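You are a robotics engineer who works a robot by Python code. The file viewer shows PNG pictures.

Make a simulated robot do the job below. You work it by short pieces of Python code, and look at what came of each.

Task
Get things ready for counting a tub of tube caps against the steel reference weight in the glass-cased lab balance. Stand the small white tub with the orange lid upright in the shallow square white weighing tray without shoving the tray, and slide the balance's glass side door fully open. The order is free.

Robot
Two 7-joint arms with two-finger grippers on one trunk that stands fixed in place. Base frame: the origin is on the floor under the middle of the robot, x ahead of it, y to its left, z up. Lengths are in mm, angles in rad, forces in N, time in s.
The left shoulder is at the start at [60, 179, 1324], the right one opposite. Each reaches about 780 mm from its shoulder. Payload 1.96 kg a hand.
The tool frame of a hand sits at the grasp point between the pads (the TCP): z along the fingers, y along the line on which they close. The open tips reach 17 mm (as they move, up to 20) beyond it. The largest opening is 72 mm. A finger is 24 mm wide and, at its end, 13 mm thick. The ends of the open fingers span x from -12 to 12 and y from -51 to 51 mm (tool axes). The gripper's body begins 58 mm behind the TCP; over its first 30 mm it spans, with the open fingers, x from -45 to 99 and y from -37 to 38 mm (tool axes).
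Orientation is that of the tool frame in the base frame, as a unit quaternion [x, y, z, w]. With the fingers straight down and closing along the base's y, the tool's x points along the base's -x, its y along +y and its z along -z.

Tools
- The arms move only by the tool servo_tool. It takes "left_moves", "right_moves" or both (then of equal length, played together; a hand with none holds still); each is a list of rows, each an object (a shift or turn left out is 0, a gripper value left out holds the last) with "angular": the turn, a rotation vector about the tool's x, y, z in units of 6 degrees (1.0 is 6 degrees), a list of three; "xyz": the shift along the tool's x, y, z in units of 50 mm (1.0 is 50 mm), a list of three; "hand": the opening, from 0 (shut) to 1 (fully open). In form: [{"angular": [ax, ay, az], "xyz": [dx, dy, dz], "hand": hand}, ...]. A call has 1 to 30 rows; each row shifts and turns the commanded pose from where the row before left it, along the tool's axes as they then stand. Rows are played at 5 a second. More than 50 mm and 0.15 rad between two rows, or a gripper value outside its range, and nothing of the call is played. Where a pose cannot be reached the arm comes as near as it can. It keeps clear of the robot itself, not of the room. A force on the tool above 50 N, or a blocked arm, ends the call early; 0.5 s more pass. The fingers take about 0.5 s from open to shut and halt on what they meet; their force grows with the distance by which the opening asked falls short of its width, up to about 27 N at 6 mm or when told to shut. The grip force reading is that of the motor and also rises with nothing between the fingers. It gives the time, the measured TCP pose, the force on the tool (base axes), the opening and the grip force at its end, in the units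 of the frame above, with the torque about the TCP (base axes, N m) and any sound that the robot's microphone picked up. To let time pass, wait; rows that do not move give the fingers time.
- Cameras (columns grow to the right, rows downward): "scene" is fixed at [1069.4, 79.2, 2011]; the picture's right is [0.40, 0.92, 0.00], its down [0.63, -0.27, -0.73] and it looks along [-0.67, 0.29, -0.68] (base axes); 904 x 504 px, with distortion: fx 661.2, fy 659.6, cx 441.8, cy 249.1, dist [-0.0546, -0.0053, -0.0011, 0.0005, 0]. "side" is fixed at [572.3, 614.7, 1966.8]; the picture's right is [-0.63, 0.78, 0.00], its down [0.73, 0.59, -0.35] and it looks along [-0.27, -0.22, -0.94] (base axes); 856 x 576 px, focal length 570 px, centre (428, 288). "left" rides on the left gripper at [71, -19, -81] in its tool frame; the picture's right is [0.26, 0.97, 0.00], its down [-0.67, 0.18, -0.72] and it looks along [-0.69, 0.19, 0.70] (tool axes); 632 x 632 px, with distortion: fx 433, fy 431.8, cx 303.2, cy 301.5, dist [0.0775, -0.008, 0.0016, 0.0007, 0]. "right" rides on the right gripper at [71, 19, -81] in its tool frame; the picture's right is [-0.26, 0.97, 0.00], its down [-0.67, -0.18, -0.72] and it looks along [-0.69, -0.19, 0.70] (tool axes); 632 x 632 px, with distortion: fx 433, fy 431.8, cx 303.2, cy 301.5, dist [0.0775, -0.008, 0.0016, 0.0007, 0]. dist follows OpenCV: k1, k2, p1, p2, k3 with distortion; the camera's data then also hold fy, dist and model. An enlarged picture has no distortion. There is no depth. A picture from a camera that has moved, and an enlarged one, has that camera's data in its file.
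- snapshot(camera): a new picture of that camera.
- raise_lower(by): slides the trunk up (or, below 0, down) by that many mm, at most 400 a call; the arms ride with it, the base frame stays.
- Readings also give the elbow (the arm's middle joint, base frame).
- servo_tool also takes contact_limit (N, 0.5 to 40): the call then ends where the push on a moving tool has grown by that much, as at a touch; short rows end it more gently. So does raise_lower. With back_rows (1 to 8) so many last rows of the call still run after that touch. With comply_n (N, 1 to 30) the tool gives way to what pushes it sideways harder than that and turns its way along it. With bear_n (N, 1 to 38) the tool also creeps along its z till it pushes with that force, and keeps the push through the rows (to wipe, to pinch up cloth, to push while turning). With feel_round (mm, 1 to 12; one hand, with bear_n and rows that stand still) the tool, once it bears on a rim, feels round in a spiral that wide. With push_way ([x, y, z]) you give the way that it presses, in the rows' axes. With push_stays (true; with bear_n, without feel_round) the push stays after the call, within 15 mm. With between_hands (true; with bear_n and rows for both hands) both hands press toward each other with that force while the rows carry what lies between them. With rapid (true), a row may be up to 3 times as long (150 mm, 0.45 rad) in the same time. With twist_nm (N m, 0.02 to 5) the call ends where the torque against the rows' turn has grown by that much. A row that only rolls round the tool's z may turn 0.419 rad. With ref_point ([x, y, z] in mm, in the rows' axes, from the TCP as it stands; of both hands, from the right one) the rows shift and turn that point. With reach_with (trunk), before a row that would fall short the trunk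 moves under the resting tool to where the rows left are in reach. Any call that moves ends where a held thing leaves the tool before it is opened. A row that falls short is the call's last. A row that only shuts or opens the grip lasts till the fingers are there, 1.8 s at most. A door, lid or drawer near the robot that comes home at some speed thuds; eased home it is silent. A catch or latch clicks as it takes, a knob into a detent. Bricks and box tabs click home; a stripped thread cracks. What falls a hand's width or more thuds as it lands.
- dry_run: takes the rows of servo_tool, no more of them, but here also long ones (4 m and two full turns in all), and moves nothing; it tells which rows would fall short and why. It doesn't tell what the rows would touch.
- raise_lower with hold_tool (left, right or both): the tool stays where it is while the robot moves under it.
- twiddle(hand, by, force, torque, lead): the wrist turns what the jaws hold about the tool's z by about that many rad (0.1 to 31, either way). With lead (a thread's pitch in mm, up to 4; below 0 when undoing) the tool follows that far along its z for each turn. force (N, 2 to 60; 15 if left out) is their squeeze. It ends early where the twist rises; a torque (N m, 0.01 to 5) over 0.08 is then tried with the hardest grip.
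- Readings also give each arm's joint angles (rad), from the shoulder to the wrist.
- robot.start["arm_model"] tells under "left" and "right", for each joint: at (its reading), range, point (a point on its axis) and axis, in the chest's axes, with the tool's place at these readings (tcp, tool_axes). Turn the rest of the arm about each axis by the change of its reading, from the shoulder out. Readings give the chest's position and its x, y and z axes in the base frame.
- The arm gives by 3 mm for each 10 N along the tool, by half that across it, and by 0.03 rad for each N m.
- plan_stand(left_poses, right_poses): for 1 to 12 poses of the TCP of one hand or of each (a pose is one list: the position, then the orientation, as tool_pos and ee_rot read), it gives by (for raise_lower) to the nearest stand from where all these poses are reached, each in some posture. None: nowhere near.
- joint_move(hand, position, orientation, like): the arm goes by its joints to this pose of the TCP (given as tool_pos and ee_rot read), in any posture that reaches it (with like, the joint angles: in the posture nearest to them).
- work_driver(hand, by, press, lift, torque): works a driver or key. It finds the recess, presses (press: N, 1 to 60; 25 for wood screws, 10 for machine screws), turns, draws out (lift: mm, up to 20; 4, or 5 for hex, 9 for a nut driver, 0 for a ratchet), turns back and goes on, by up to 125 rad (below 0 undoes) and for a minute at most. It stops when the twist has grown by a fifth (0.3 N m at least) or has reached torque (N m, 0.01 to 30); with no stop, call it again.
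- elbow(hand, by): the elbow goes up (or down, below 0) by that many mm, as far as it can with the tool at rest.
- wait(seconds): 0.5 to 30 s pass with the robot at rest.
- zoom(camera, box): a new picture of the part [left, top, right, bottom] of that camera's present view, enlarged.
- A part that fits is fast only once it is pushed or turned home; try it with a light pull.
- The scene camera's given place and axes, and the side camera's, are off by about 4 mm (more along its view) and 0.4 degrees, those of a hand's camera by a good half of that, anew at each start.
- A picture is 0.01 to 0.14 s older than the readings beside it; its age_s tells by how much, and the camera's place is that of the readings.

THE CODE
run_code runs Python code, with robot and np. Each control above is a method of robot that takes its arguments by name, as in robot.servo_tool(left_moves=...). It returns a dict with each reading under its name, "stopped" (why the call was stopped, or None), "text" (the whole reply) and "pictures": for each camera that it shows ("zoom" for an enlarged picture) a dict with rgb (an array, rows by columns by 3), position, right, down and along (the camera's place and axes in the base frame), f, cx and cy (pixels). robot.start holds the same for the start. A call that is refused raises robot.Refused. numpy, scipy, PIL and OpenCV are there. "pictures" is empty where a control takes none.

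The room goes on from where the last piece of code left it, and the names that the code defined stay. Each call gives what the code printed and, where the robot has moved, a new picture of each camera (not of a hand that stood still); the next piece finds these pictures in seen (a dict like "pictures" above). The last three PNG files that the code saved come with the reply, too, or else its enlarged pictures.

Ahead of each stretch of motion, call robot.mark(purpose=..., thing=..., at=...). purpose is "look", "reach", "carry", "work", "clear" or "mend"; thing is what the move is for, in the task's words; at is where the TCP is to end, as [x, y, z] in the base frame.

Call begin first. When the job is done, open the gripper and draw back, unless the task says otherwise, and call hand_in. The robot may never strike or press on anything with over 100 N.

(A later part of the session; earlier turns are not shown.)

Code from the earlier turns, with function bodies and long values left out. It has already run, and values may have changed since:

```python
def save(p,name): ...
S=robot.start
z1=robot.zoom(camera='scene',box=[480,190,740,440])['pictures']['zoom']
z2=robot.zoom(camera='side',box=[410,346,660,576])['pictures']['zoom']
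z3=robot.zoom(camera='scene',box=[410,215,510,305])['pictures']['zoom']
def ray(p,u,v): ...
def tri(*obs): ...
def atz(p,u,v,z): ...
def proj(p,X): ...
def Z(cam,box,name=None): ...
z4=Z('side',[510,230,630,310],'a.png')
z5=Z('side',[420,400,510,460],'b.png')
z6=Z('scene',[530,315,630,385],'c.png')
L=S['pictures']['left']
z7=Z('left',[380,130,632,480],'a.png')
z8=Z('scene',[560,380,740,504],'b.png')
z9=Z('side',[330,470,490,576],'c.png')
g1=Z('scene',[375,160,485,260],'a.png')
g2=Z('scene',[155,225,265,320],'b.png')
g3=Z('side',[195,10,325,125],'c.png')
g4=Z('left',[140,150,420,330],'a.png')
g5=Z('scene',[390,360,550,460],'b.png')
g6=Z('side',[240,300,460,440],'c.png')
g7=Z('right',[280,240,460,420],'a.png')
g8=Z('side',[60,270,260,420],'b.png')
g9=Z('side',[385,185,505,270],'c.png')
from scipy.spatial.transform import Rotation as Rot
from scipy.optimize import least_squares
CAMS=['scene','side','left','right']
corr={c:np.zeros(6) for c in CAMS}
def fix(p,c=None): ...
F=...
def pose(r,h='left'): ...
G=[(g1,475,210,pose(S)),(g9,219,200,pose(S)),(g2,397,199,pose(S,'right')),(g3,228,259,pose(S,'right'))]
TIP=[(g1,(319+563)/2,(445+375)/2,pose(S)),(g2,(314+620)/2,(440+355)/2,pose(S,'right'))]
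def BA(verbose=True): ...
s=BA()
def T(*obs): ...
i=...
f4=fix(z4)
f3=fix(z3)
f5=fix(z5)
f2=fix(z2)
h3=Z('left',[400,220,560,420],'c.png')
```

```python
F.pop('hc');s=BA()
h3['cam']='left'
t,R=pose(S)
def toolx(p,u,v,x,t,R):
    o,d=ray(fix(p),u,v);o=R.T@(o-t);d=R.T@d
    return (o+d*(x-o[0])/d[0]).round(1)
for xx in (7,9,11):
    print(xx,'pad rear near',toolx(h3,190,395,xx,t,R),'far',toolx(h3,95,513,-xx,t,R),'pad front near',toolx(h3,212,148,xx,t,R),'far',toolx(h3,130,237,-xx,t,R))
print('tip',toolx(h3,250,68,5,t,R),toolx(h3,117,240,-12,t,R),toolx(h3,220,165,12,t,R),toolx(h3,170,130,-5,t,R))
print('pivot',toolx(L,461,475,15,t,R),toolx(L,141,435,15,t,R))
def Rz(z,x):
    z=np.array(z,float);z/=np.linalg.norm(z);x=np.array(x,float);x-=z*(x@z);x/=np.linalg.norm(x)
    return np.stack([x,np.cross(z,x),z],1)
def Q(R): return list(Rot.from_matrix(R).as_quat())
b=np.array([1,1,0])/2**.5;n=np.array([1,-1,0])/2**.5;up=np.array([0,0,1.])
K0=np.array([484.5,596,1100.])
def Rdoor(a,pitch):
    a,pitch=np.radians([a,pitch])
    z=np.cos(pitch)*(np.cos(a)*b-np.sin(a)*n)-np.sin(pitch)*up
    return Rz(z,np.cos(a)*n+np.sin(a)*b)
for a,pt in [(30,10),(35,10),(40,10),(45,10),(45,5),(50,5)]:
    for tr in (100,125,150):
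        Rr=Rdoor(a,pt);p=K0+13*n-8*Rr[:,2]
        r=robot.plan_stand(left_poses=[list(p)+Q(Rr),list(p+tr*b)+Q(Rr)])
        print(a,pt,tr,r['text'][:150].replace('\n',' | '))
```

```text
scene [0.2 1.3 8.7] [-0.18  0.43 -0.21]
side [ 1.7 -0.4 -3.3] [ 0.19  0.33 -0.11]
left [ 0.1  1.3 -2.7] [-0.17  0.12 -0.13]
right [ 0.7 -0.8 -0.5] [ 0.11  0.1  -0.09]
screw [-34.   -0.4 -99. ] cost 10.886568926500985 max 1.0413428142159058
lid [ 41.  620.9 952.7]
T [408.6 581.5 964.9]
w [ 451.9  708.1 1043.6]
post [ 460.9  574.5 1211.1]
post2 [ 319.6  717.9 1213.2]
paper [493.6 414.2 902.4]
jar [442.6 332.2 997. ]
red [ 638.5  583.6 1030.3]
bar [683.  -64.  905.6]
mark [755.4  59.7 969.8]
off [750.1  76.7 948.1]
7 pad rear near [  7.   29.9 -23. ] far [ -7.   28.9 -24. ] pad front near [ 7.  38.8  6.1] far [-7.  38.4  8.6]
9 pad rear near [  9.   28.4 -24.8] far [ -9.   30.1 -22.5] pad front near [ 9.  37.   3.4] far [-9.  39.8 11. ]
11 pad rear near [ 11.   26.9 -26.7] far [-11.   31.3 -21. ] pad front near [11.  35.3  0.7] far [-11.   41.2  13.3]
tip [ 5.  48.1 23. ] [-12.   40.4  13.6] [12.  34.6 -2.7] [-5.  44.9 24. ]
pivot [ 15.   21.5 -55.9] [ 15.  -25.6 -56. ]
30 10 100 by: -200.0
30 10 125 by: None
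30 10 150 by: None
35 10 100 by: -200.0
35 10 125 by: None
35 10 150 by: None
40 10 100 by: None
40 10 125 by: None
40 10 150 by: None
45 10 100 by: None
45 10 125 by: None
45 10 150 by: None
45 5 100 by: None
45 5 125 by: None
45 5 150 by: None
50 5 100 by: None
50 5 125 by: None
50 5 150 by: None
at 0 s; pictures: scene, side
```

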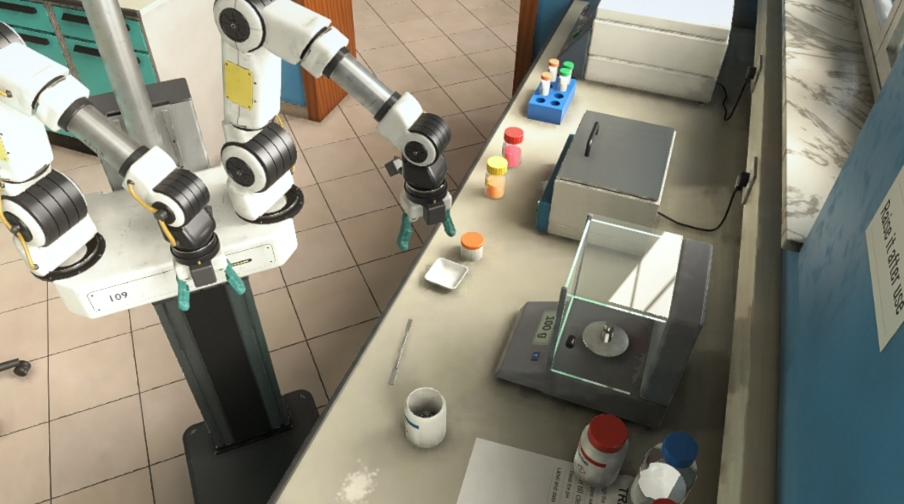

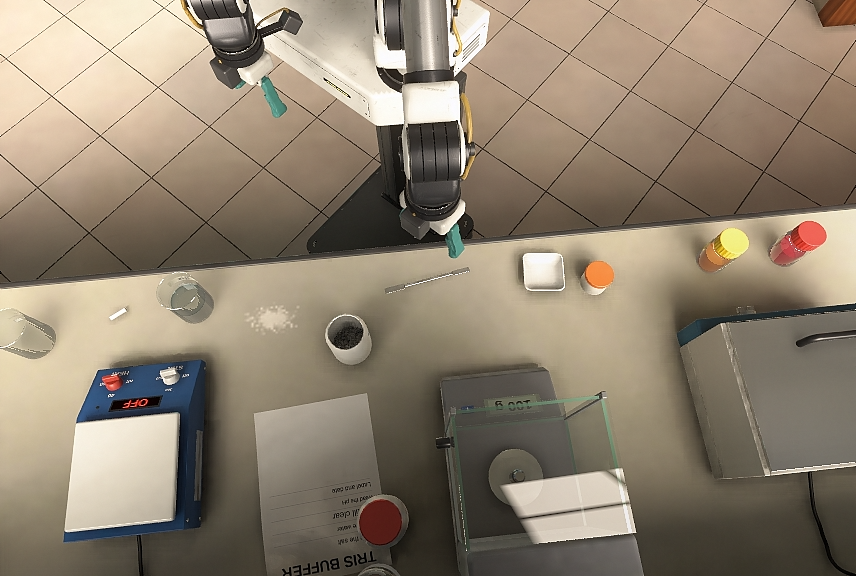

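```python
from scipy.spatial.transform import Slerp
def rows_from(start,poses,hands=None):
    p,R=start;rows=[]
    for i,(q,Rq) in enumerate(poses):
        row={'xyz':[float(v) for v in R.T@(np.array(q)-p)/50],'angular':[float(v) for v in np.degrees(Rot.from_matrix(R.T@Rq).as_rotvec())/6]}
        if hands is not None and hands[i] is not None: row['hand']=float(hands[i])
        rows.append(row);p,R=np.array(q,float),Rq
    return rows
def bez(P,u):
    P=[np.array(p,float) for p in P]
    while len(P)>1:P=[(1-u)*a+u*c for a,c in zip(P,P[1:])]
    return P[0]
def ease(t): return t*t*(3-2*t)
def path(P,R0,R1,N,r0=0,r1=1):
    us=np.linspace(0,1,400);pts=np.array([bez(P,u) for u in us]);sl=np.r_[0,np.cumsum(np.linalg.norm(np.diff(pts,axis=0),axis=1))]
    SL=Slerp([0,1],Rot.from_matrix([R0,R1]));out=[]
    for i in range(1,N+1):
        u=np.interp(ease(i/N)*sl[-1],sl,us)
        out.append((bez(P,u),SL(ease(float(np.clip((i/N-r0)/(r1-r0),0,1)))).as_matrix()))
    return out
def lim(rows): return max(np.linalg.norm(r['xyz'])*50 for r in rows),max(np.radians(np.linalg.norm(r['angular'])*6) for r in rows)
def show(r):
    for k in ['stopped','clock','left_tool_pos','left_ee_rot','left_ft_force','left_torque','left_opening','left_grip_force','left_joint angles','left_elbow','chest position']: print(k,r.get(k))
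    for k in r:
        if k not in S: print(k,r[k])
AM=S['arm_model']['left']
def FK(q,chest):
    p=np.array(AM['tcp']);R=np.array(AM['tool_axes']).T
    for i in range(6,-1,-1):
        ax=np.array(AM['axis'][i]);M=Rot.from_rotvec(ax/np.linalg.norm(ax)*(q[i]-AM['at'][i])).as_matrix();o=np.array(AM['point'][i])
        p=o+M@(p-o);R=M@R
    return p+chest,R
def IK(q,p,R,chest):
    lo,hi=np.array(AM['range']).T;q=np.clip(q,lo+1e-4,hi-1e-4)
    def f(x):
        a,B=FK(x,chest);return np.r_[a-p,200*Rot.from_matrix(B@R.T).as_rotvec(),3*(x-q)]
    s=least_squares(f,q,bounds=(lo,hi));return s.x,np.linalg.norm(s.fun[:6])
Rg=Rz([0,0,-1],[0,-1,0])
TUB=np.array([40.,621.5,952.5])
ch=np.array(S['chest position'])+[0,0,-110]
p0,R0=pose(S);p0=p0+[0,0,-110]
pre=np.r_[TUB[:2],1002]
PP=path([p0,[130,560,1060],pre+[0,0,22],pre],R0,Rg,17)
q=np.array(S['left_joint angles'])
for p,R in PP:
    q,e=IK(q,p,R,ch);print(p.round(),q.round(2),round(e,1))
print(lim(rows_from((p0,R0),PP)))
for a in (35,30,25):
  for tr in (110,130,150,165):
    Rr=Rdoor(a,8);p=K0+17*n+(tr-20)*b-7*Rr[:,2]
    qq,e=IK(np.array([.6,1,0,.7,1.5,-.6,0]),p,Rr,ch)
    print(a,tr,qq.round(2),round(e,1),robot.plan_stand(left_poses=[list(p)+Q(Rr)])['text'][:30])
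```

```text
[ 290.  404. 1141.] [ 0.71  0.04 -0.07  2.14  0.    0.96 -0.76] 0.0
[ 283.  410. 1138.] [ 0.73  0.05 -0.08  2.15  0.    0.94 -0.75] 0.0
[ 272.  421. 1132.] [ 0.75  0.06 -0.11  2.16  0.01  0.93 -0.73] 0.0
[ 257.  435. 1125.] [ 0.78  0.08 -0.14  2.16  0.01  0.9  -0.71] 0.0
[ 240.  451. 1116.] [ 0.82  0.11 -0.17  2.15  0.02  0.88 -0.68] 0.0
[ 221.  469. 1107.] [ 0.86  0.15 -0.22  2.14  0.04  0.85 -0.65] 0.0
[ 200.  489. 1096.] [ 0.91  0.2  -0.26  2.12  0.07  0.83 -0.62] 0.0
[ 178.  509. 1086.] [ 0.96  0.26 -0.29  2.08  0.1   0.81 -0.6 ] 0.0
[ 155.  529. 1074.] [ 1.01  0.33 -0.33  2.04  0.15  0.79 -0.57] 0.0
[ 132.  548. 1063.] [ 1.07  0.41 -0.35  1.98  0.19  0.79 -0.54] 0.0
[ 110.  567. 1052.] [ 1.12  0.48 -0.37  1.92  0.24  0.78 -0.5 ] 0.0
[  90.  583. 1042.] [ 1.17  0.55 -0.39  1.86  0.28  0.79 -0.46] 0.0
[  72.  598. 1032.] [ 1.21  0.62 -0.4   1.79  0.32  0.8  -0.42] 0.0
[  57.  609. 1022.] [ 1.25  0.68 -0.41  1.74  0.35  0.8  -0.38] 0.0
[  46.  617. 1013.] [ 1.27  0.72 -0.42  1.69  0.38  0.81 -0.35] 0.0
[  41.  621. 1006.] [ 1.29  0.75 -0.42  1.67  0.4   0.8  -0.33] 0.0
[  40.  622. 1002.] [ 1.29  0.77 -0.42  1.67  0.4   0.8  -0.32] 0.0
(np.float64(32.298429964749396), np.float64(0.138439902809232))
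35 110 [ 0.49  1.22 -0.09  0.95  1.32 -0.87  0.67] 0.1 by: -200.0
35 130 [ 0.52  1.33 -0.08  0.73  1.4  -0.85  0.53] 0.1 by: None
35 150 [ 0.56  1.57 -0.    0.27  1.52 -0.83  0.24] 1.5 by: None
35 165 [ 0.57  1.59  0.    0.24  1.51 -0.78  0.22] 13.4 by: None
30 110 [ 0.52  1.16 -0.07  1.06  1.17 -0.82  0.78] 0.1 by: -200.0
30 130 [ 0.53  1.26 -0.09  0.87  1.26 -0.77  0.67] 0.1 by: -200.0
30 150 [ 0.55  1.4  -0.08  0.61  1.38 -0.73  0.49] 0.1 by: None
30 165 [ 0.58  1.58 -0.01  0.25  1.49 -0.71  0.24] 3.8 by: None
25 110 [ 0.58  1.12 -0.02  1.15  0.98 -0.79  0.88] 0.2 by: -200.0
25 130 [ 0.57  1.2  -0.05  0.98  1.07 -0.72  0.79] 0.2 by: -200.0
25 150 [ 0.56  1.31 -0.09  0.77  1.2  -0.66  0.66] 0.1 by: None
25 165 [ 0.58  1.44 -0.08  0.52  1.35 -0.62  0.48] 0.1 by: None
at 0 s; pictures: scene, side
```

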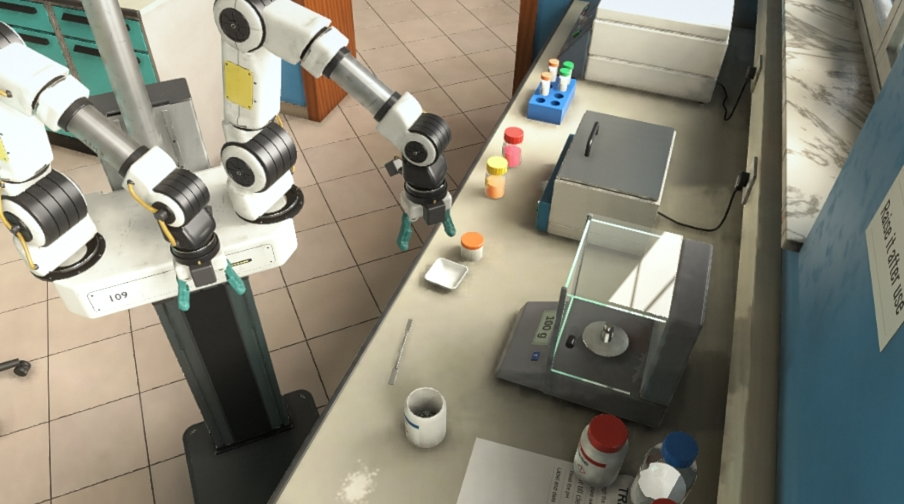

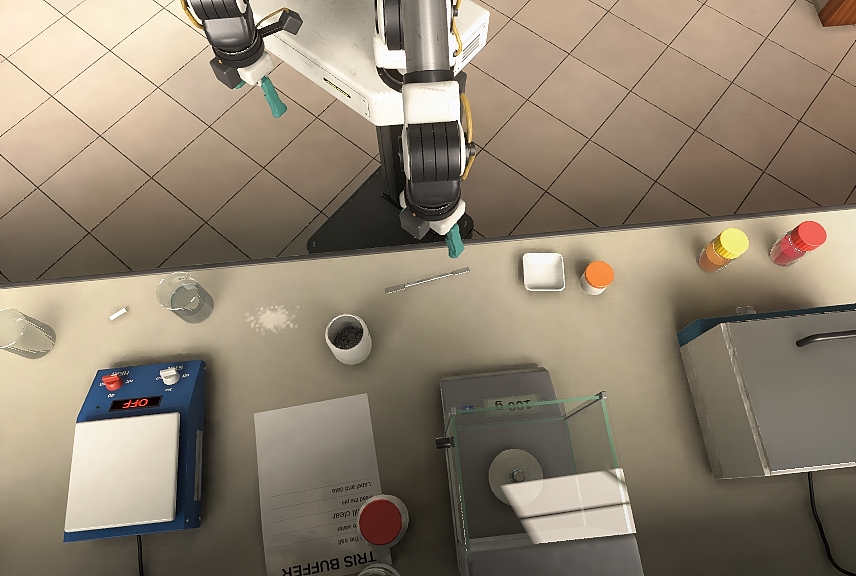

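```python
for dz in (110,200):
  for a in (35,25):
    Rr=Rdoor(a,8 if dz<150 else 3)
    ps=[(K0+17*n+(tr-20)*b-7*Rr[:,2]+dz*up,Rr) for tr in (0,50,100,120,130,140,150,160,170,180)]
    r=robot.dry_run(left_moves=rows_from(pose(S),ps))
    print(dz,a,r['text'],'\n')
```

```text
110 35 left hand would fall short: row 8, 9, 10 (row 8: the arm is stretched; short by 10.0 mm and 0.0 rad; no clear posture reaches the last pose from here; with reach_with the robot looks for a place from which the rows are in reach) 

110 25 left hand would fall short: row 10 (row 10: the arm is stretched; short by 8.0 mm and 0.0 rad; the last pose is in reach with the trunk moved by -100.0 mm; with reach_with the robot looks for a place from which the rows are in reach) 

200 35 left hand would fall short: row 1, 2, 3, 4, 5, 6, 7, 8, 9, 10 (row 1: the arm would meet the other arm; short by 78.0 mm and 0.925 rad; no clear posture reaches the last pose from here; with reach_with the robot looks for a place from which the rows are in reach) 

200 25 left hand would fall short: row 1, 2, 3, 4, 5, 6, 7, 8, 9, 10 (row 1: the arm would meet the other arm; short by 63.0 mm and 0.716 rad; another posture of the arm reaches the last pose; with reach_with the robot looks for a place from which the rows are in reach)
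at 0 s; pictures: scene, side
```

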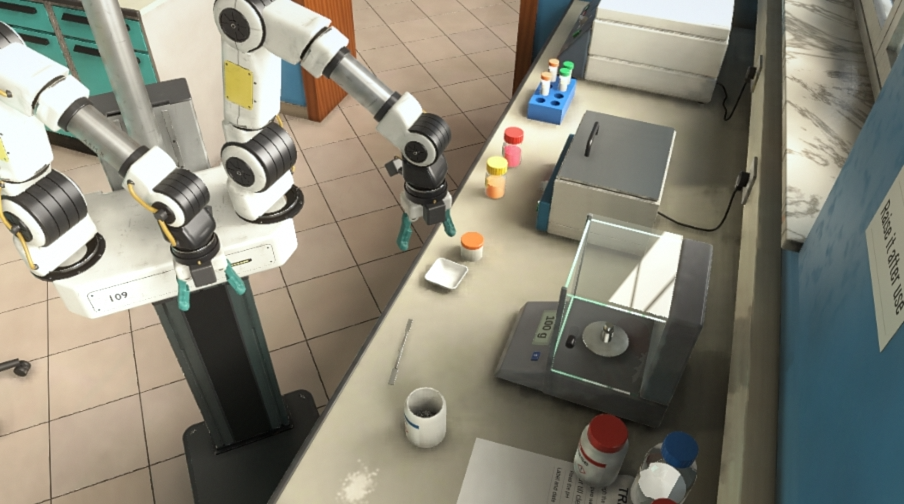

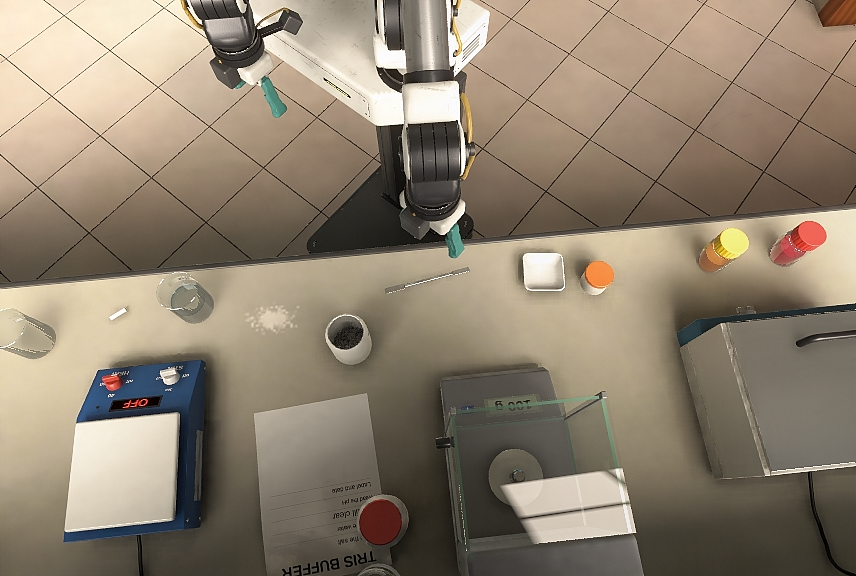

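```python
robot.mark(purpose='reach',thing='small white tub with the orange lid',at=[40,621.5,945])
r=robot.raise_lower(by=-120);show(r)
p0,R0=pose(r)
PP=path([p0,[130,560,1060],pre+[0,0,22],pre],R0,Rg,17)
rows=rows_from((p0,R0),PP,[1]*17)
d=robot.dry_run(left_moves=rows);print(d['text'],lim(rows))
if 'short' not in d['text']:
    r=robot.servo_tool(left_moves=rows);show(r)
```

```text
stopped None
clock 2.1
left_tool_pos [293.5, 401.2, 1132.4]
left_ee_rot [0.0, 1.0, 0.0, 0.0]
left_ft_force [0.3, 0.0, 0.4]
left_torque [0.03, 0.02, 0.01]
left_opening 72.3
left_grip_force 0.0
left_joint angles [0.75, 0.035, -0.01, 2.143, 0.0, 0.963, -0.763]
left_elbow [90.5, 208.8, 1472.7]
chest position [1.7, 0.4, 1203.1]
every row is in reach (np.float64(32.08763916978727), np.float64(0.13843981467579694))
stopped None
clock 6.5
left_tool_pos [38.1, 620.5, 1002.2]
left_ee_rot [-0.705, 0.709, 0.0, 0.0]
left_ft_force [-0.4, -0.5, -0.1]
left_torque [-0.02, 0.02, 0.0]
left_opening 72.3
left_grip_force 0.0
left_joint angles [1.295, 0.723, -0.415, 1.688, 0.377, 0.808, -0.312]
left_elbow [100.4, 377.0, 1385.3]
chest position [0.1, 2.4, 1202.8]
left joints allow a turn about the tool's z of [3.491, -3.491]
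at 7 s; pictures: scene, right, left, side
```

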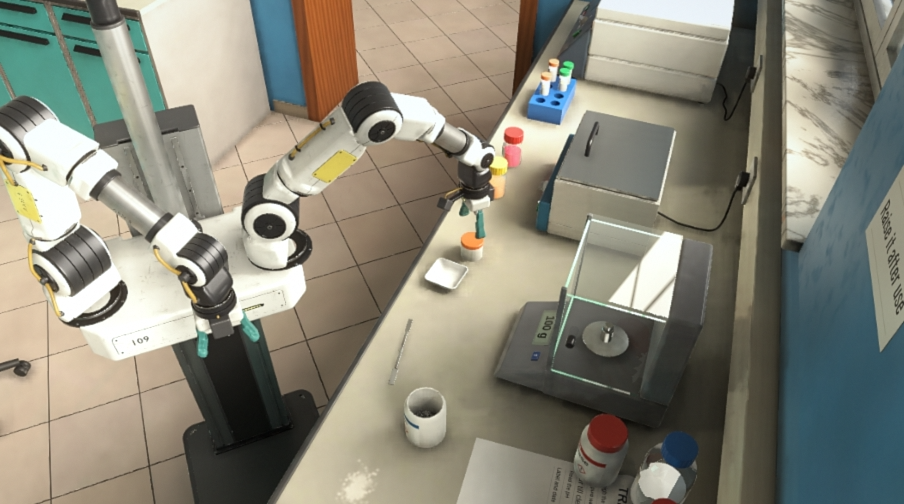

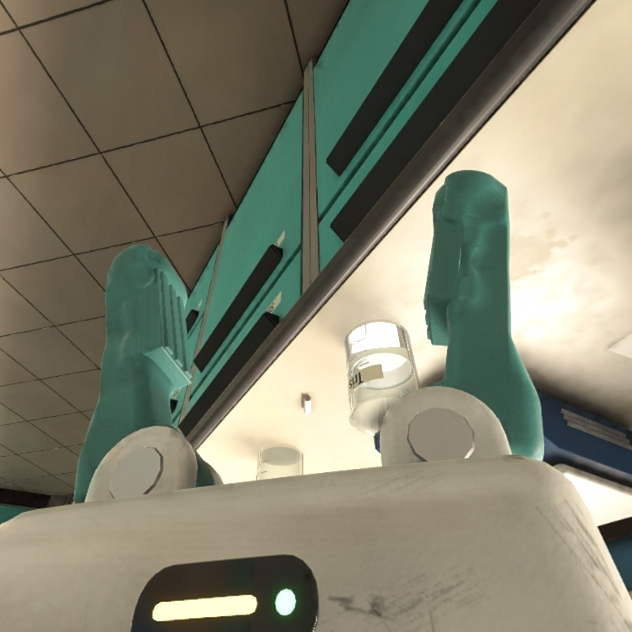

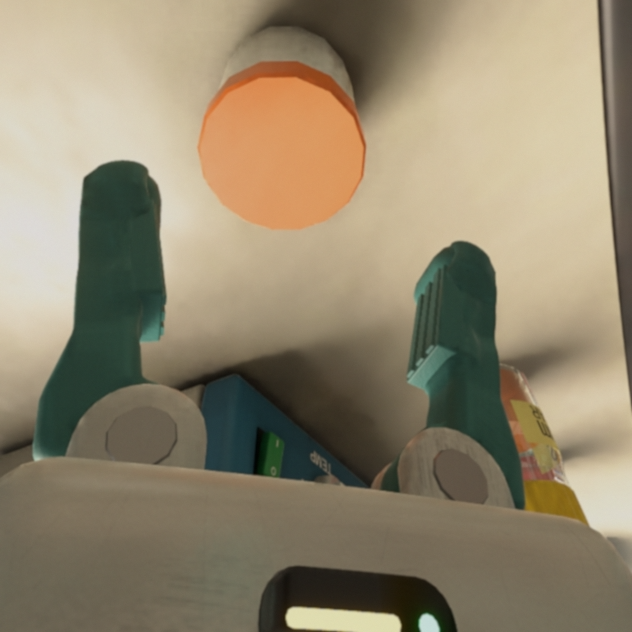

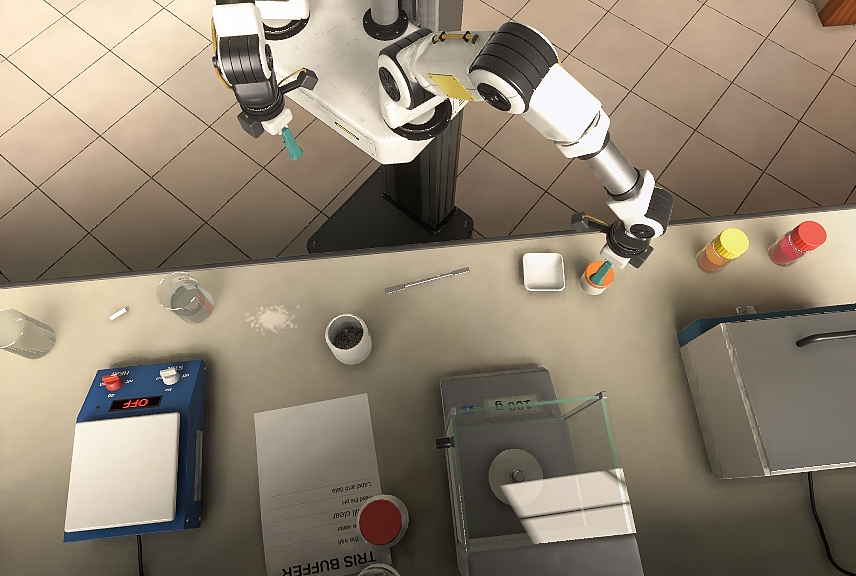

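```python
Lp=seen['left'];Lp['cam']='left';r_pre=r
pts=[(200,152),(206,183),(225,210),(255,226),(290,230),(324,220),(350,198),(364,168),(364,137),(349,106),(322,84),(290,75),(255,78),(224,95),(206,121)]
def circ(P):
    P=np.array(P)[:,:2];A=np.c_[2*P,np.ones(len(P))];c=np.linalg.lstsq(A,(P**2).sum(1),rcond=None)[0];return c[:2].round(1),round(2*float(np.sqrt(c[2]+c[:2]@c[:2])),1)
for z in (948,952,956):
    print(z,circ([atz(fix(Lp),u,v,z) for u,v in pts]),circ([atz(Lp,u,v,z) for u,v in pts]))
k1=Z('side',[570,215,680,300],'a.png');k2=Z('scene',[425,175,525,270],'b.png')
k1['cam']='side';k2['cam']='scene'
t,R=pose(r)
for k in (k1,k2): print([proj(fix(k),t+R@np.array(v)).round() for v in ([-34,-.4,-99],[0,-44,15],[0,44,15])])
```

```text
948 (array([ 44.3, 622.3]), 56.5) (array([ 44.7, 621.2]), 55.2)
952 (array([ 44.7, 620.1]), 54.9) (array([ 45.1, 619.1]), 53.6)
956 (array([ 45.1, 618. ]), 53.2) (array([ 45.4, 617. ]), 52.0)
[array([551., 247.]), array([210., 458.]), array([384., 231.])]
[array([521.,  55.]), array([481., 342.]), array([394., 220.])]
at 7 s; pictures: a.png, b.png
```

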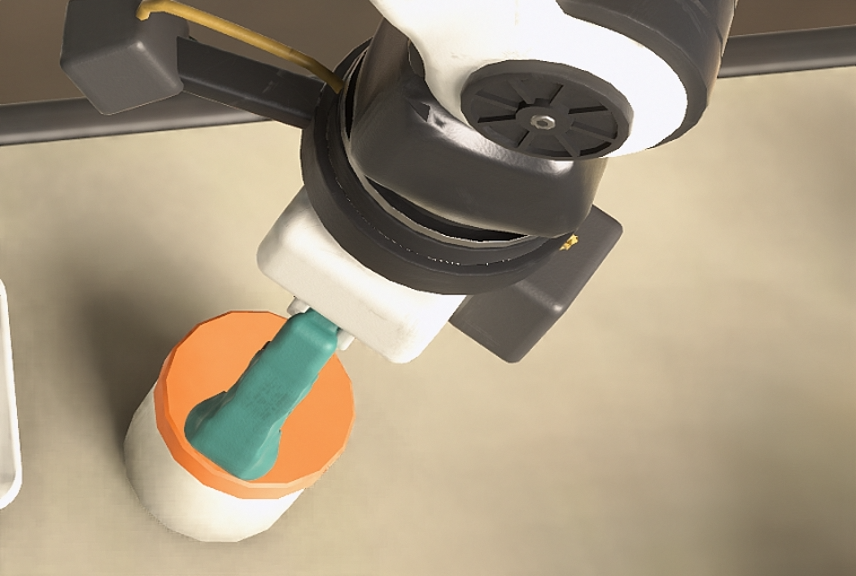

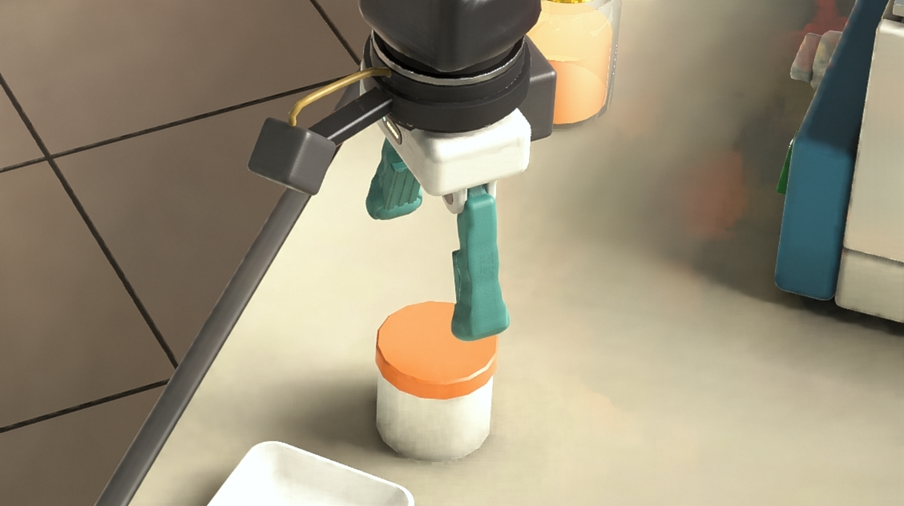

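```python
gp=np.array([44.6,619.8,944.5])
robot.mark(purpose='reach',thing='small white tub with the orange lid',at=list(gp))
p0,R0=pose(r)
PP=path([p0,gp+[0,0,40],gp+[0,0,25],gp],R0,Rg,7)
rows=rows_from((p0,R0),PP,[1]*7)+[{'hand':1.0},{'hand':0.69}]
r=robot.servo_tool(left_moves=rows);show(r)
k1=Z('side',[560,225,670,310],'a.png');k2=Z('scene',[420,200,520,295],'b.png')
```

```text
stopped None
clock 9.0
left_tool_pos [45.3, 619.5, 944.1]
left_ee_rot [0.71, -0.704, 0.001, 0.001]
left_ft_force [-0.1, -0.6, 0.4]
left_torque [0.02, 0.03, -0.01]
left_opening 57.1
left_grip_force 15.8
left_joint angles [1.321, 0.864, -0.361, 1.66, 0.429, 0.7, -0.321]
left_elbow [105.5, 400.6, 1353.1]
chest position [0.1, 2.5, 1202.8]
left_mean force [0.15, 0.53, -0.04]
right_mean force [0.01, 0.08, 0.12]
left joints allow a turn about the tool's z of [3.491, -3.665]
at 9 s; pictures: scene, left, side, a.png, b.png
```

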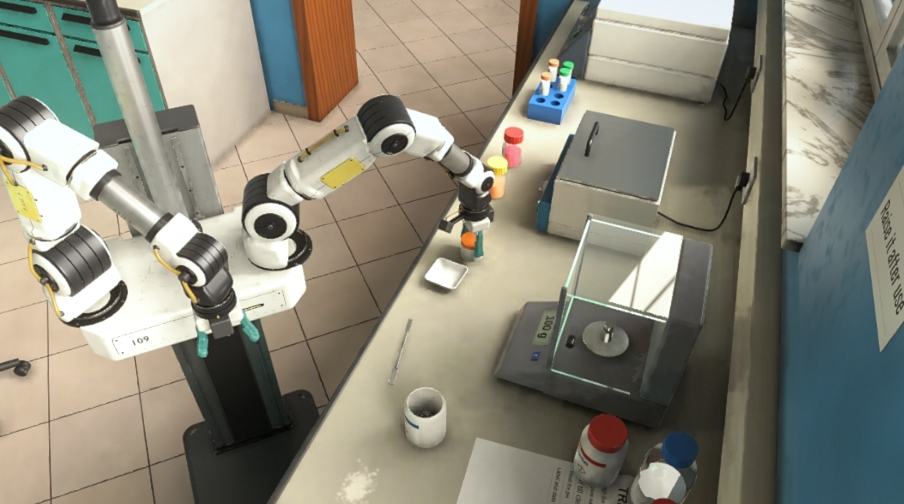

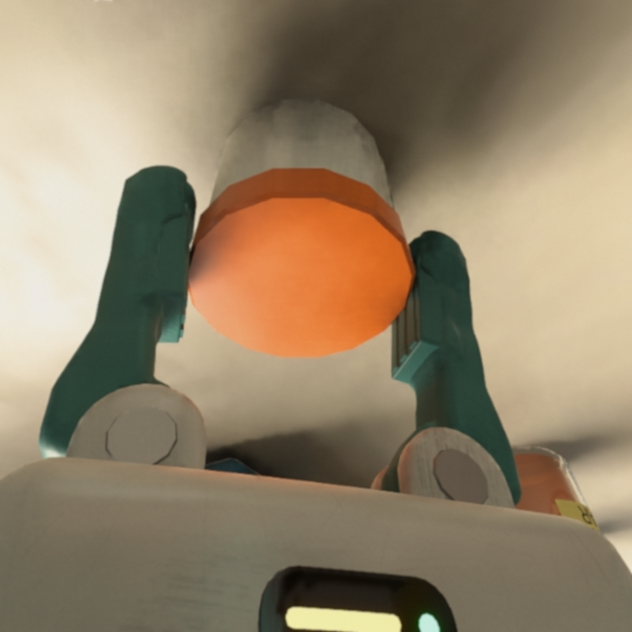

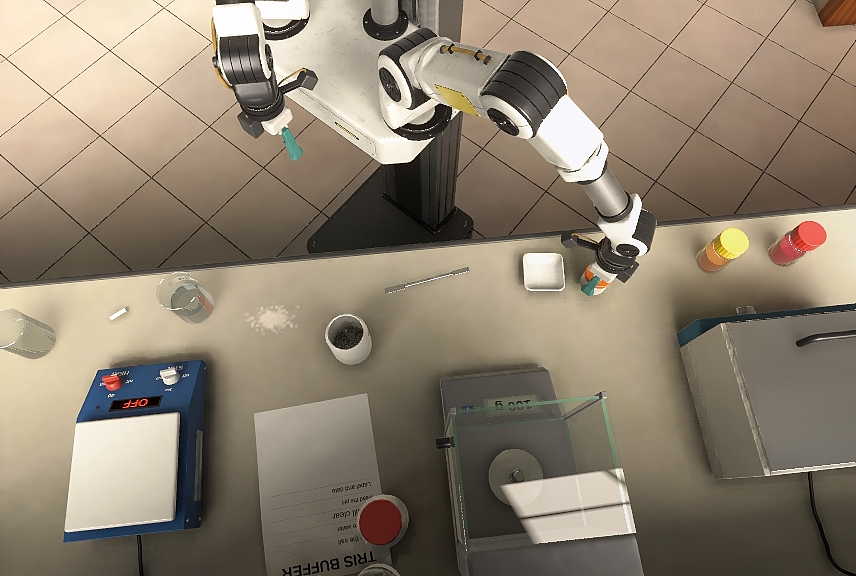

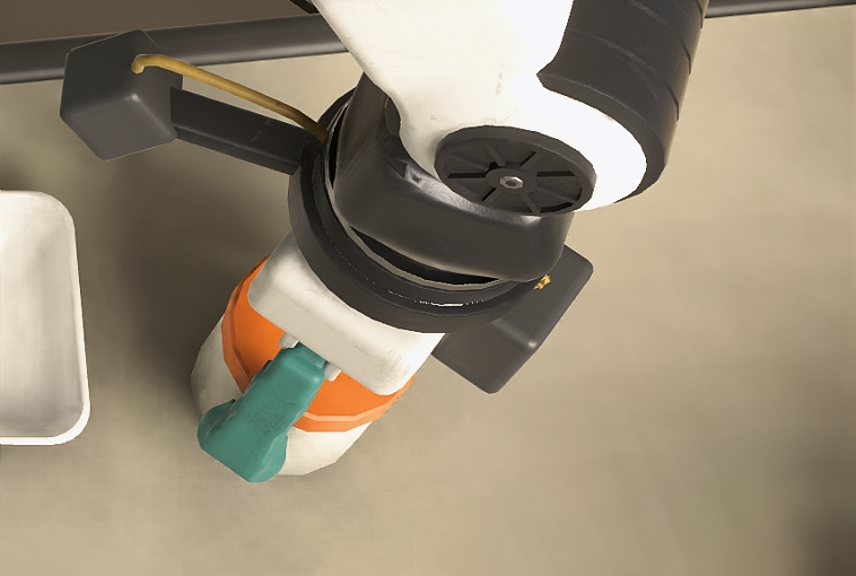

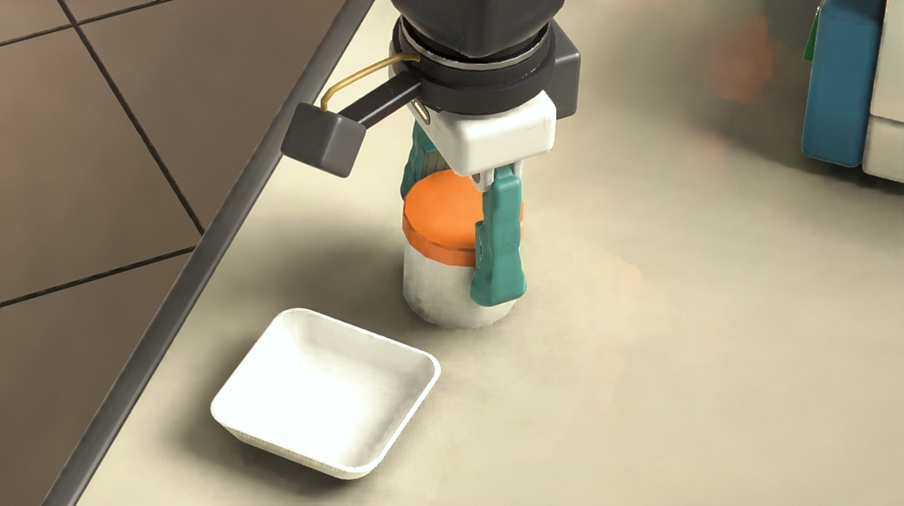

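```python
r_grip=r
f4=fix(z4);f3=fix(z3)
tc_side=np.mean([atz(f4,u,v,920.5) for u,v in [(235,167),(385,300),(248,436),(97,300)]],0)
tc_scene=np.mean([atz(f3,u,v,920.5) for u,v in [(341,241),(496,302),(411,416),(254,349)]],0)
lid=T((z3,521,136),(z4,641,315))[0]
print(tc_side,tc_scene,lid)
TRAY=(tc_side+tc_scene)/2
delta=TRAY-lid;delta[2]=0
p0,R0=pose(r)
place=np.array([44.9,619.7,p0[2]])+delta;print(place)
robot.mark(purpose='carry',thing='small white tub with the orange lid',at=list(place+[0,0,1]))
hov=place+[0,0,17]
PP=path([p0,p0+[0,0,45],p0+[0,0,50],place+[0,0,45],place+[0,0,42],hov],R0,Rg,13)
print([p.round().tolist() for p,_ in PP])
rows=rows_from((p0,R0),PP)
r=robot.servo_tool(left_moves=rows);show(r)
k1=Z('side',[500,225,610,310],'a.png');k2=Z('scene',[400,215,500,305],'b.png')
```

```text
[ 91.025 531.975 920.5  ] [ 90.275 532.1   920.5  ] [ 40.9 621.  952.5]
[ 94.65   530.7375 944.1   ]
[[45.0, 619.0, 947.0], [45.0, 619.0, 953.0], [46.0, 619.0, 964.0], [48.0, 614.0, 976.0], [55.0, 603.0, 984.0], [62.0, 589.0, 987.0], [71.0, 574.0, 988.0], [79.0, 560.0, 987.0], [86.0, 547.0, 984.0], [92.0, 536.0, 979.0], [94.0, 531.0, 970.0], [95.0, 531.0, 964.0], [95.0, 531.0, 961.0]]
stopped None
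clock 11.9
left_tool_pos [94.9, 530.7, 961.8]
left_ee_rot [0.707, -0.707, 0.0, 0.0]
left_ft_force [0.6, -0.4, -0.5]
left_torque [-0.05, 0.0, -0.01]
left_opening 57.1
left_grip_force 24.7
left_joint angles [1.138, 0.604, -0.365, 2.087, 0.421, 0.518, -0.244]
left_elbow [122.9, 345.5, 1406.6]
chest position [0.3, 2.2, 1202.8]
left joints allow a turn about the tool's z of [3.84, -3.665]
at 12 s; pictures: scene, left, side, a.png, b.png
```

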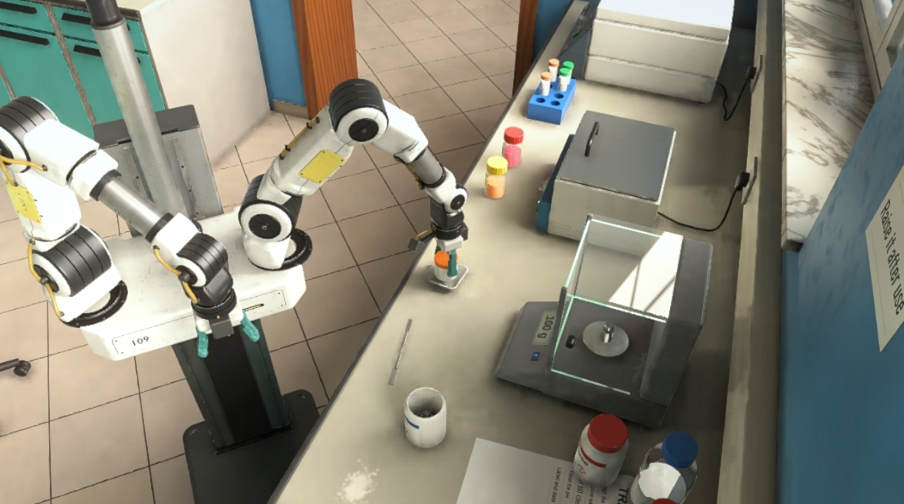

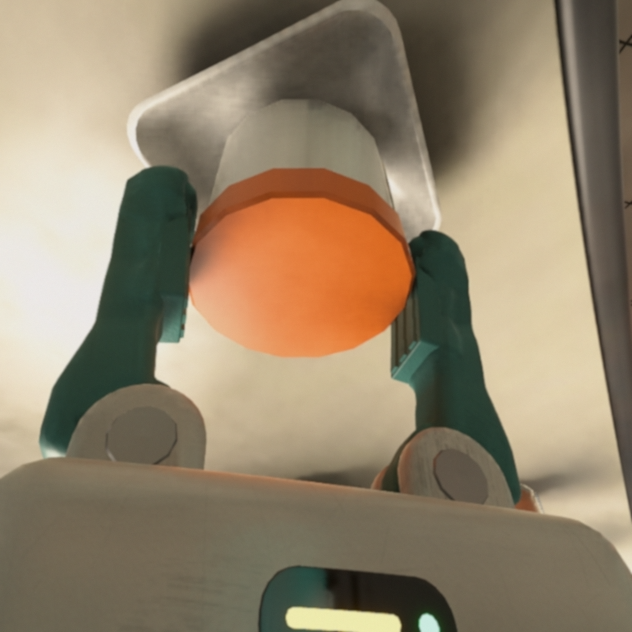

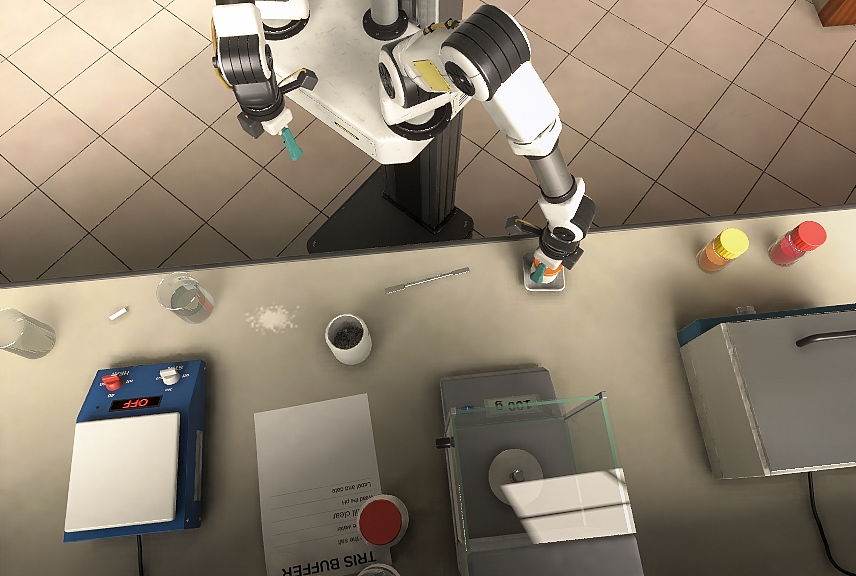

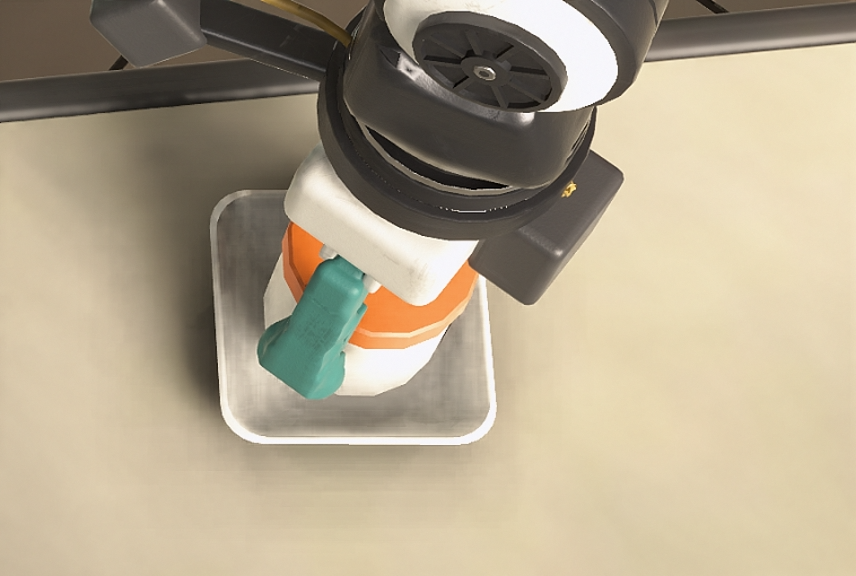

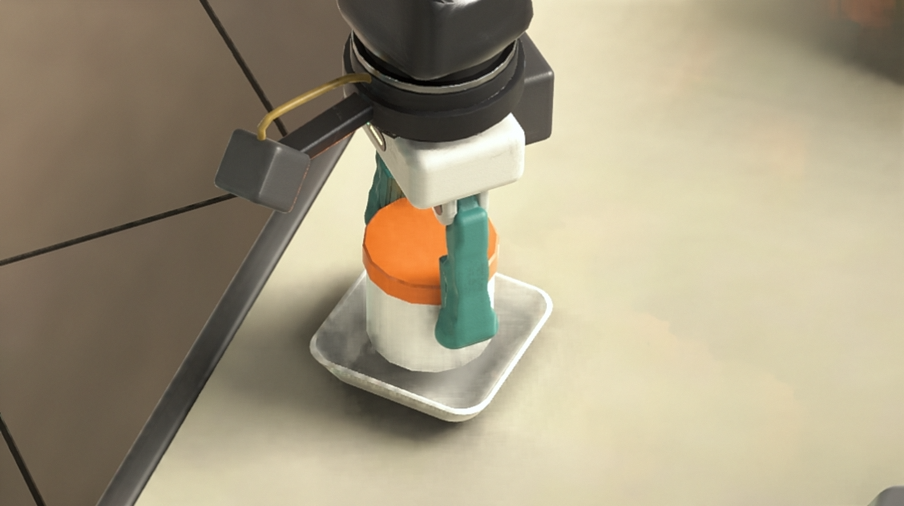

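```python
Lp=seen['left'];Lp['cam']='left';k1['cam']='side';k2['cam']='scene'
fl=fix(Lp)
for z in (918,921):
    print(z,'tub foot hand',circ([atz(fl,u,v,z) for u,v in [(226,138),(247,114),(281,99),(319,100),(354,114),(377,143)]]))
    print('   foot side',circ([atz(fix(k1),u,v,z) for u,v in [(264,298),(272,268),(372,395),(405,384),(432,359)]]),'scene',circ([atz(fix(k2),u,v,z) for u,v in [(367,332),(374,349),(392,363),(415,371),(441,371),(466,365),(484,352)]]))
    e1=np.array([atz(fl,u,v,z)[:2] for u,v in [(150,97),(325,6)]]);e2=np.array([atz(fl,u,v,z)[:2] for u,v in [(404,45),(439,205)]])
    n1=np.array([-(e1[1]-e1[0])[1],(e1[1]-e1[0])[0]]);n1/=np.linalg.norm(n1);n2=np.array([-(e2[1]-e2[0])[1],(e2[1]-e2[0])[0]]);n2/=np.linalg.norm(n2)
    c=pose(r)[0][:2];print('   TCP to edges',n1.round(2),n1@(c-e1[0]),n2.round(2),n2@(c-e2[0]), 'corners',atz(fl,127,122,z),atz(fl,441,222,z))
print('lid',circ([atz(fl,u,v,969.7) for u,v in [(190,285),(212,325),(250,349),(300,357),(350,347),(388,325),(411,285),(404,245),(374,215),(328,198),(276,198),(229,214),(196,244)]]))
```

```text
918 tub foot hand (array([ 93.4, 531.7]), 54.9)
   foot side (array([ 88.1, 531.1]), 53.5) scene (array([ 87.9, 532.6]), 52.8)
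   TCP to edges [ 0.63 -0.78] -40.113497147643514 [-0.78 -0.62] -41.187329208240826 corners [147.9 526.  918. ] [ 41.  533.5 918. ]
921 tub foot hand (array([ 93.9, 530.1]), 53.8)
   foot side (array([ 89.4, 531.4]), 53.4) scene (array([ 90.7, 531.3]), 52.5)
   TCP to edges [ 0.63 -0.78] -40.76299701815098 [-0.79 -0.62] -40.958647067090666 corners [147.1 524.4 921. ] [ 42.7 531.7 921. ]
lid (array([ 93.6, 530.9]), 54.6)
at 12 s; pictures: none, as the robot has not moved
```

```python
p0,R0=pose(r)
PP=[(np.array([95.6,530.7,z]),Rg) for z in (958,953.5,950,948,946.5,945.3,944.3,943.5)]
r=robot.servo_tool(left_moves=rows_from((p0,R0),PP),contact_limit=2.5);show(r);print(r['text'][:400])
k1=Z('side',[500,225,610,310],'a.png');k2=Z('scene',[400,215,500,305],'b.png')
```

```text
stopped stopped in row 6 (left hand): the force on the tool changed by as much as was asked; the commanded pose now lies on the row's line, as far along as the tool got
clock 13.6
left_tool_pos [94.4, 530.9, 949.1]
left_ee_rot [-0.707, 0.708, 0.0, 0.0]
left_ft_force [-1.1, 0.9, 0.1]
left_torque [0.01, 0.0, -0.01]
left_opening 57.1
left_grip_force 25.0
left_joint angles [1.157, 0.646, -0.34, 2.073, 0.442, 0.489, -0.258]
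left_elbow [124.7, 358.3, 1397.5]
chest position [0.3, 2.1, 1202.8]
left joints allow a turn about the tool's z of [3.84, -3.84]
stopped in row 6 (left hand) the force on the tool changed by as much as was asked; the commanded pose now lies on the row's line, as far along as the tool got
clock: 13.6
left_tool_pos: [94.4, 530.9, 949.1]
left_ee_rot: [-0.707, 0.708, 0.0, 0.0]
left_ft_force: [-1.1, 0.9, 0.1]
left_torque: [0.01, 0.0, -0.01]
left_opening: 57.1
left_grip_force: 25.0
left_joint angles: [1.157, 0.646, -0.34, 2.073, 0.442, 0.489, -0.258]
left_elbow: [124.7, 358.3, 1397.5]
right_tool_pos: [274.4, 41.1, 1122.4]
right_ee_rot: [0.0, 1.0, -0.001, 0.0]
right_ft_force: [-0.1, 0.3,
at 14 s; pictures: scene, left, side, a.png, b.png
```

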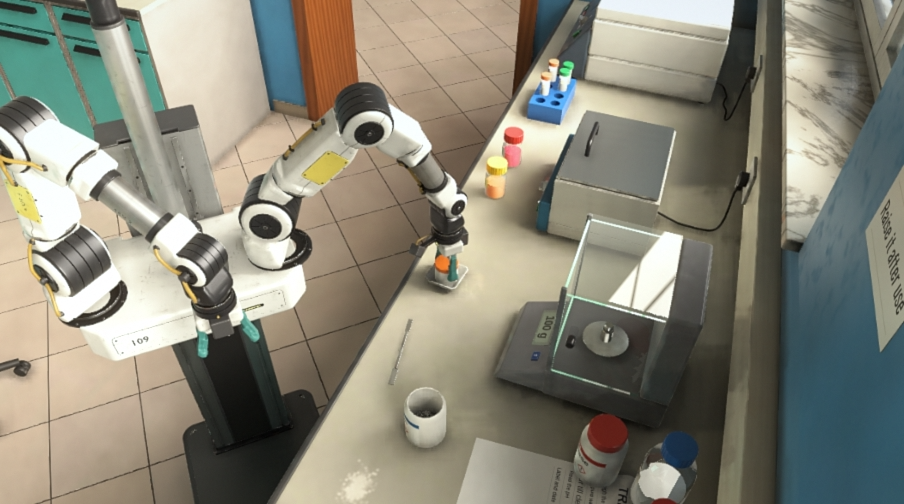

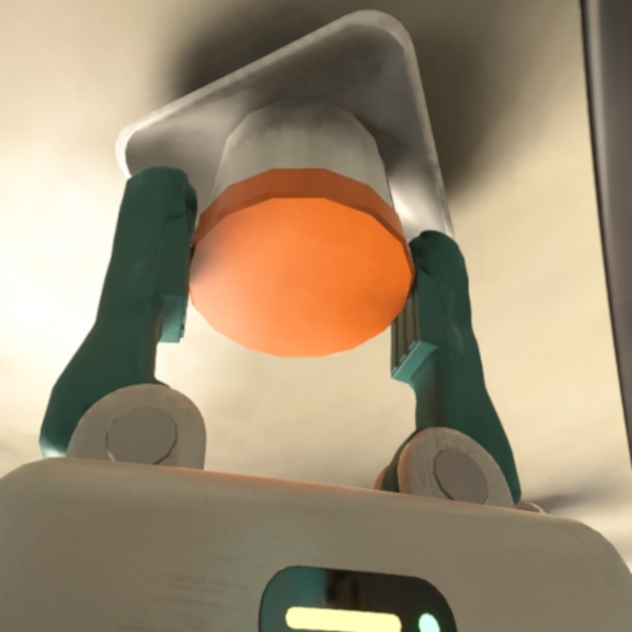

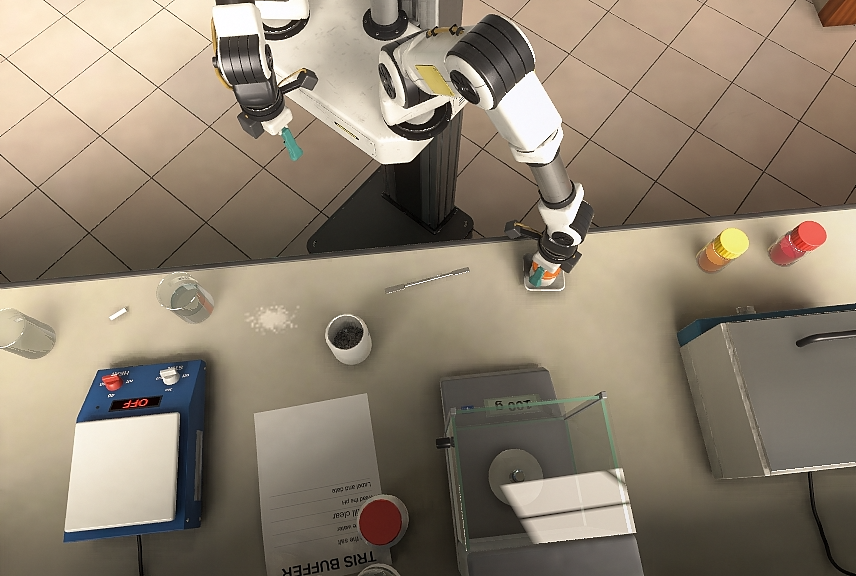

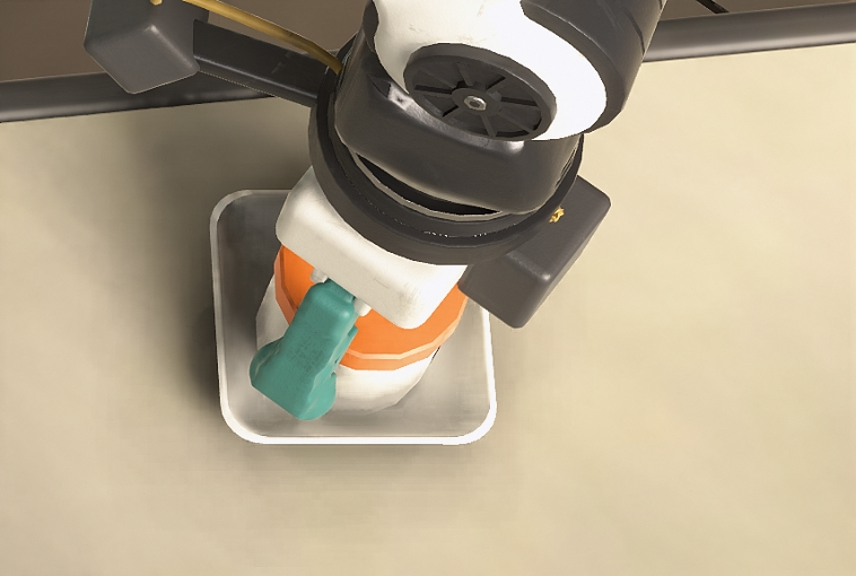

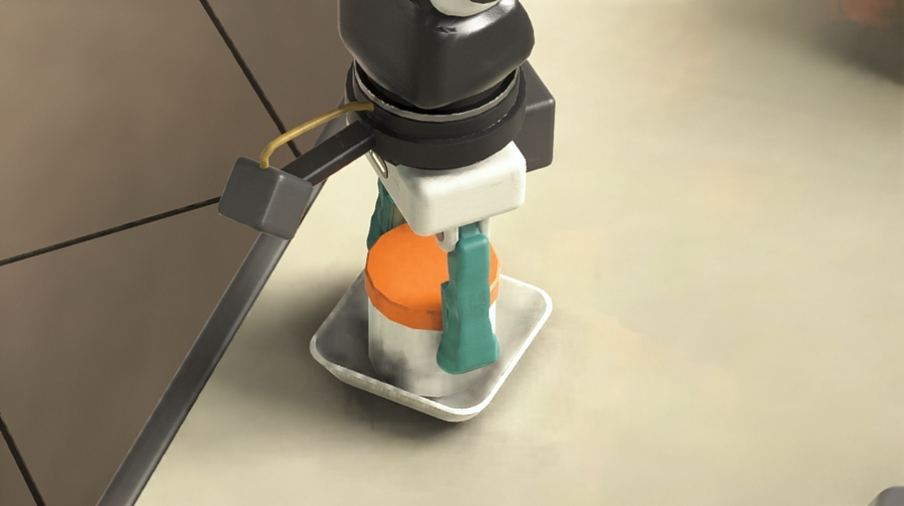

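```python
w=robot.wait(seconds=0.6);show(w)
k1['cam']='side'
print('foot side',circ([atz(fix(k1),u,v,908) for u,v in [(257,318),(265,288),(364,413),(397,403),(424,377)]]))
k3=Z('left',[100,0,470,260],'a.png')
```

```text
stopped None
clock 14.2
left_tool_pos [94.3, 530.9, 949.1]
left_ee_rot [-0.707, 0.708, 0.0, 0.0]
left_ft_force [-0.9, 0.7, 0.0]
left_torque [-0.05, 0.02, 0.01]
left_opening 57.1
left_grip_force 25.4
left_joint angles [1.157, 0.646, -0.34, 2.073, 0.442, 0.489, -0.258]
left_elbow [124.7, 358.3, 1397.5]
chest position [0.3, 2.1, 1202.8]
left_mean force [0.09, 0.12, 0.75]
right_mean force [0.0, -0.06, 0.4]
foot side (array([ 89.9, 532.1]), 53.4)
at 14 s; pictures: scene, side, a.png
```

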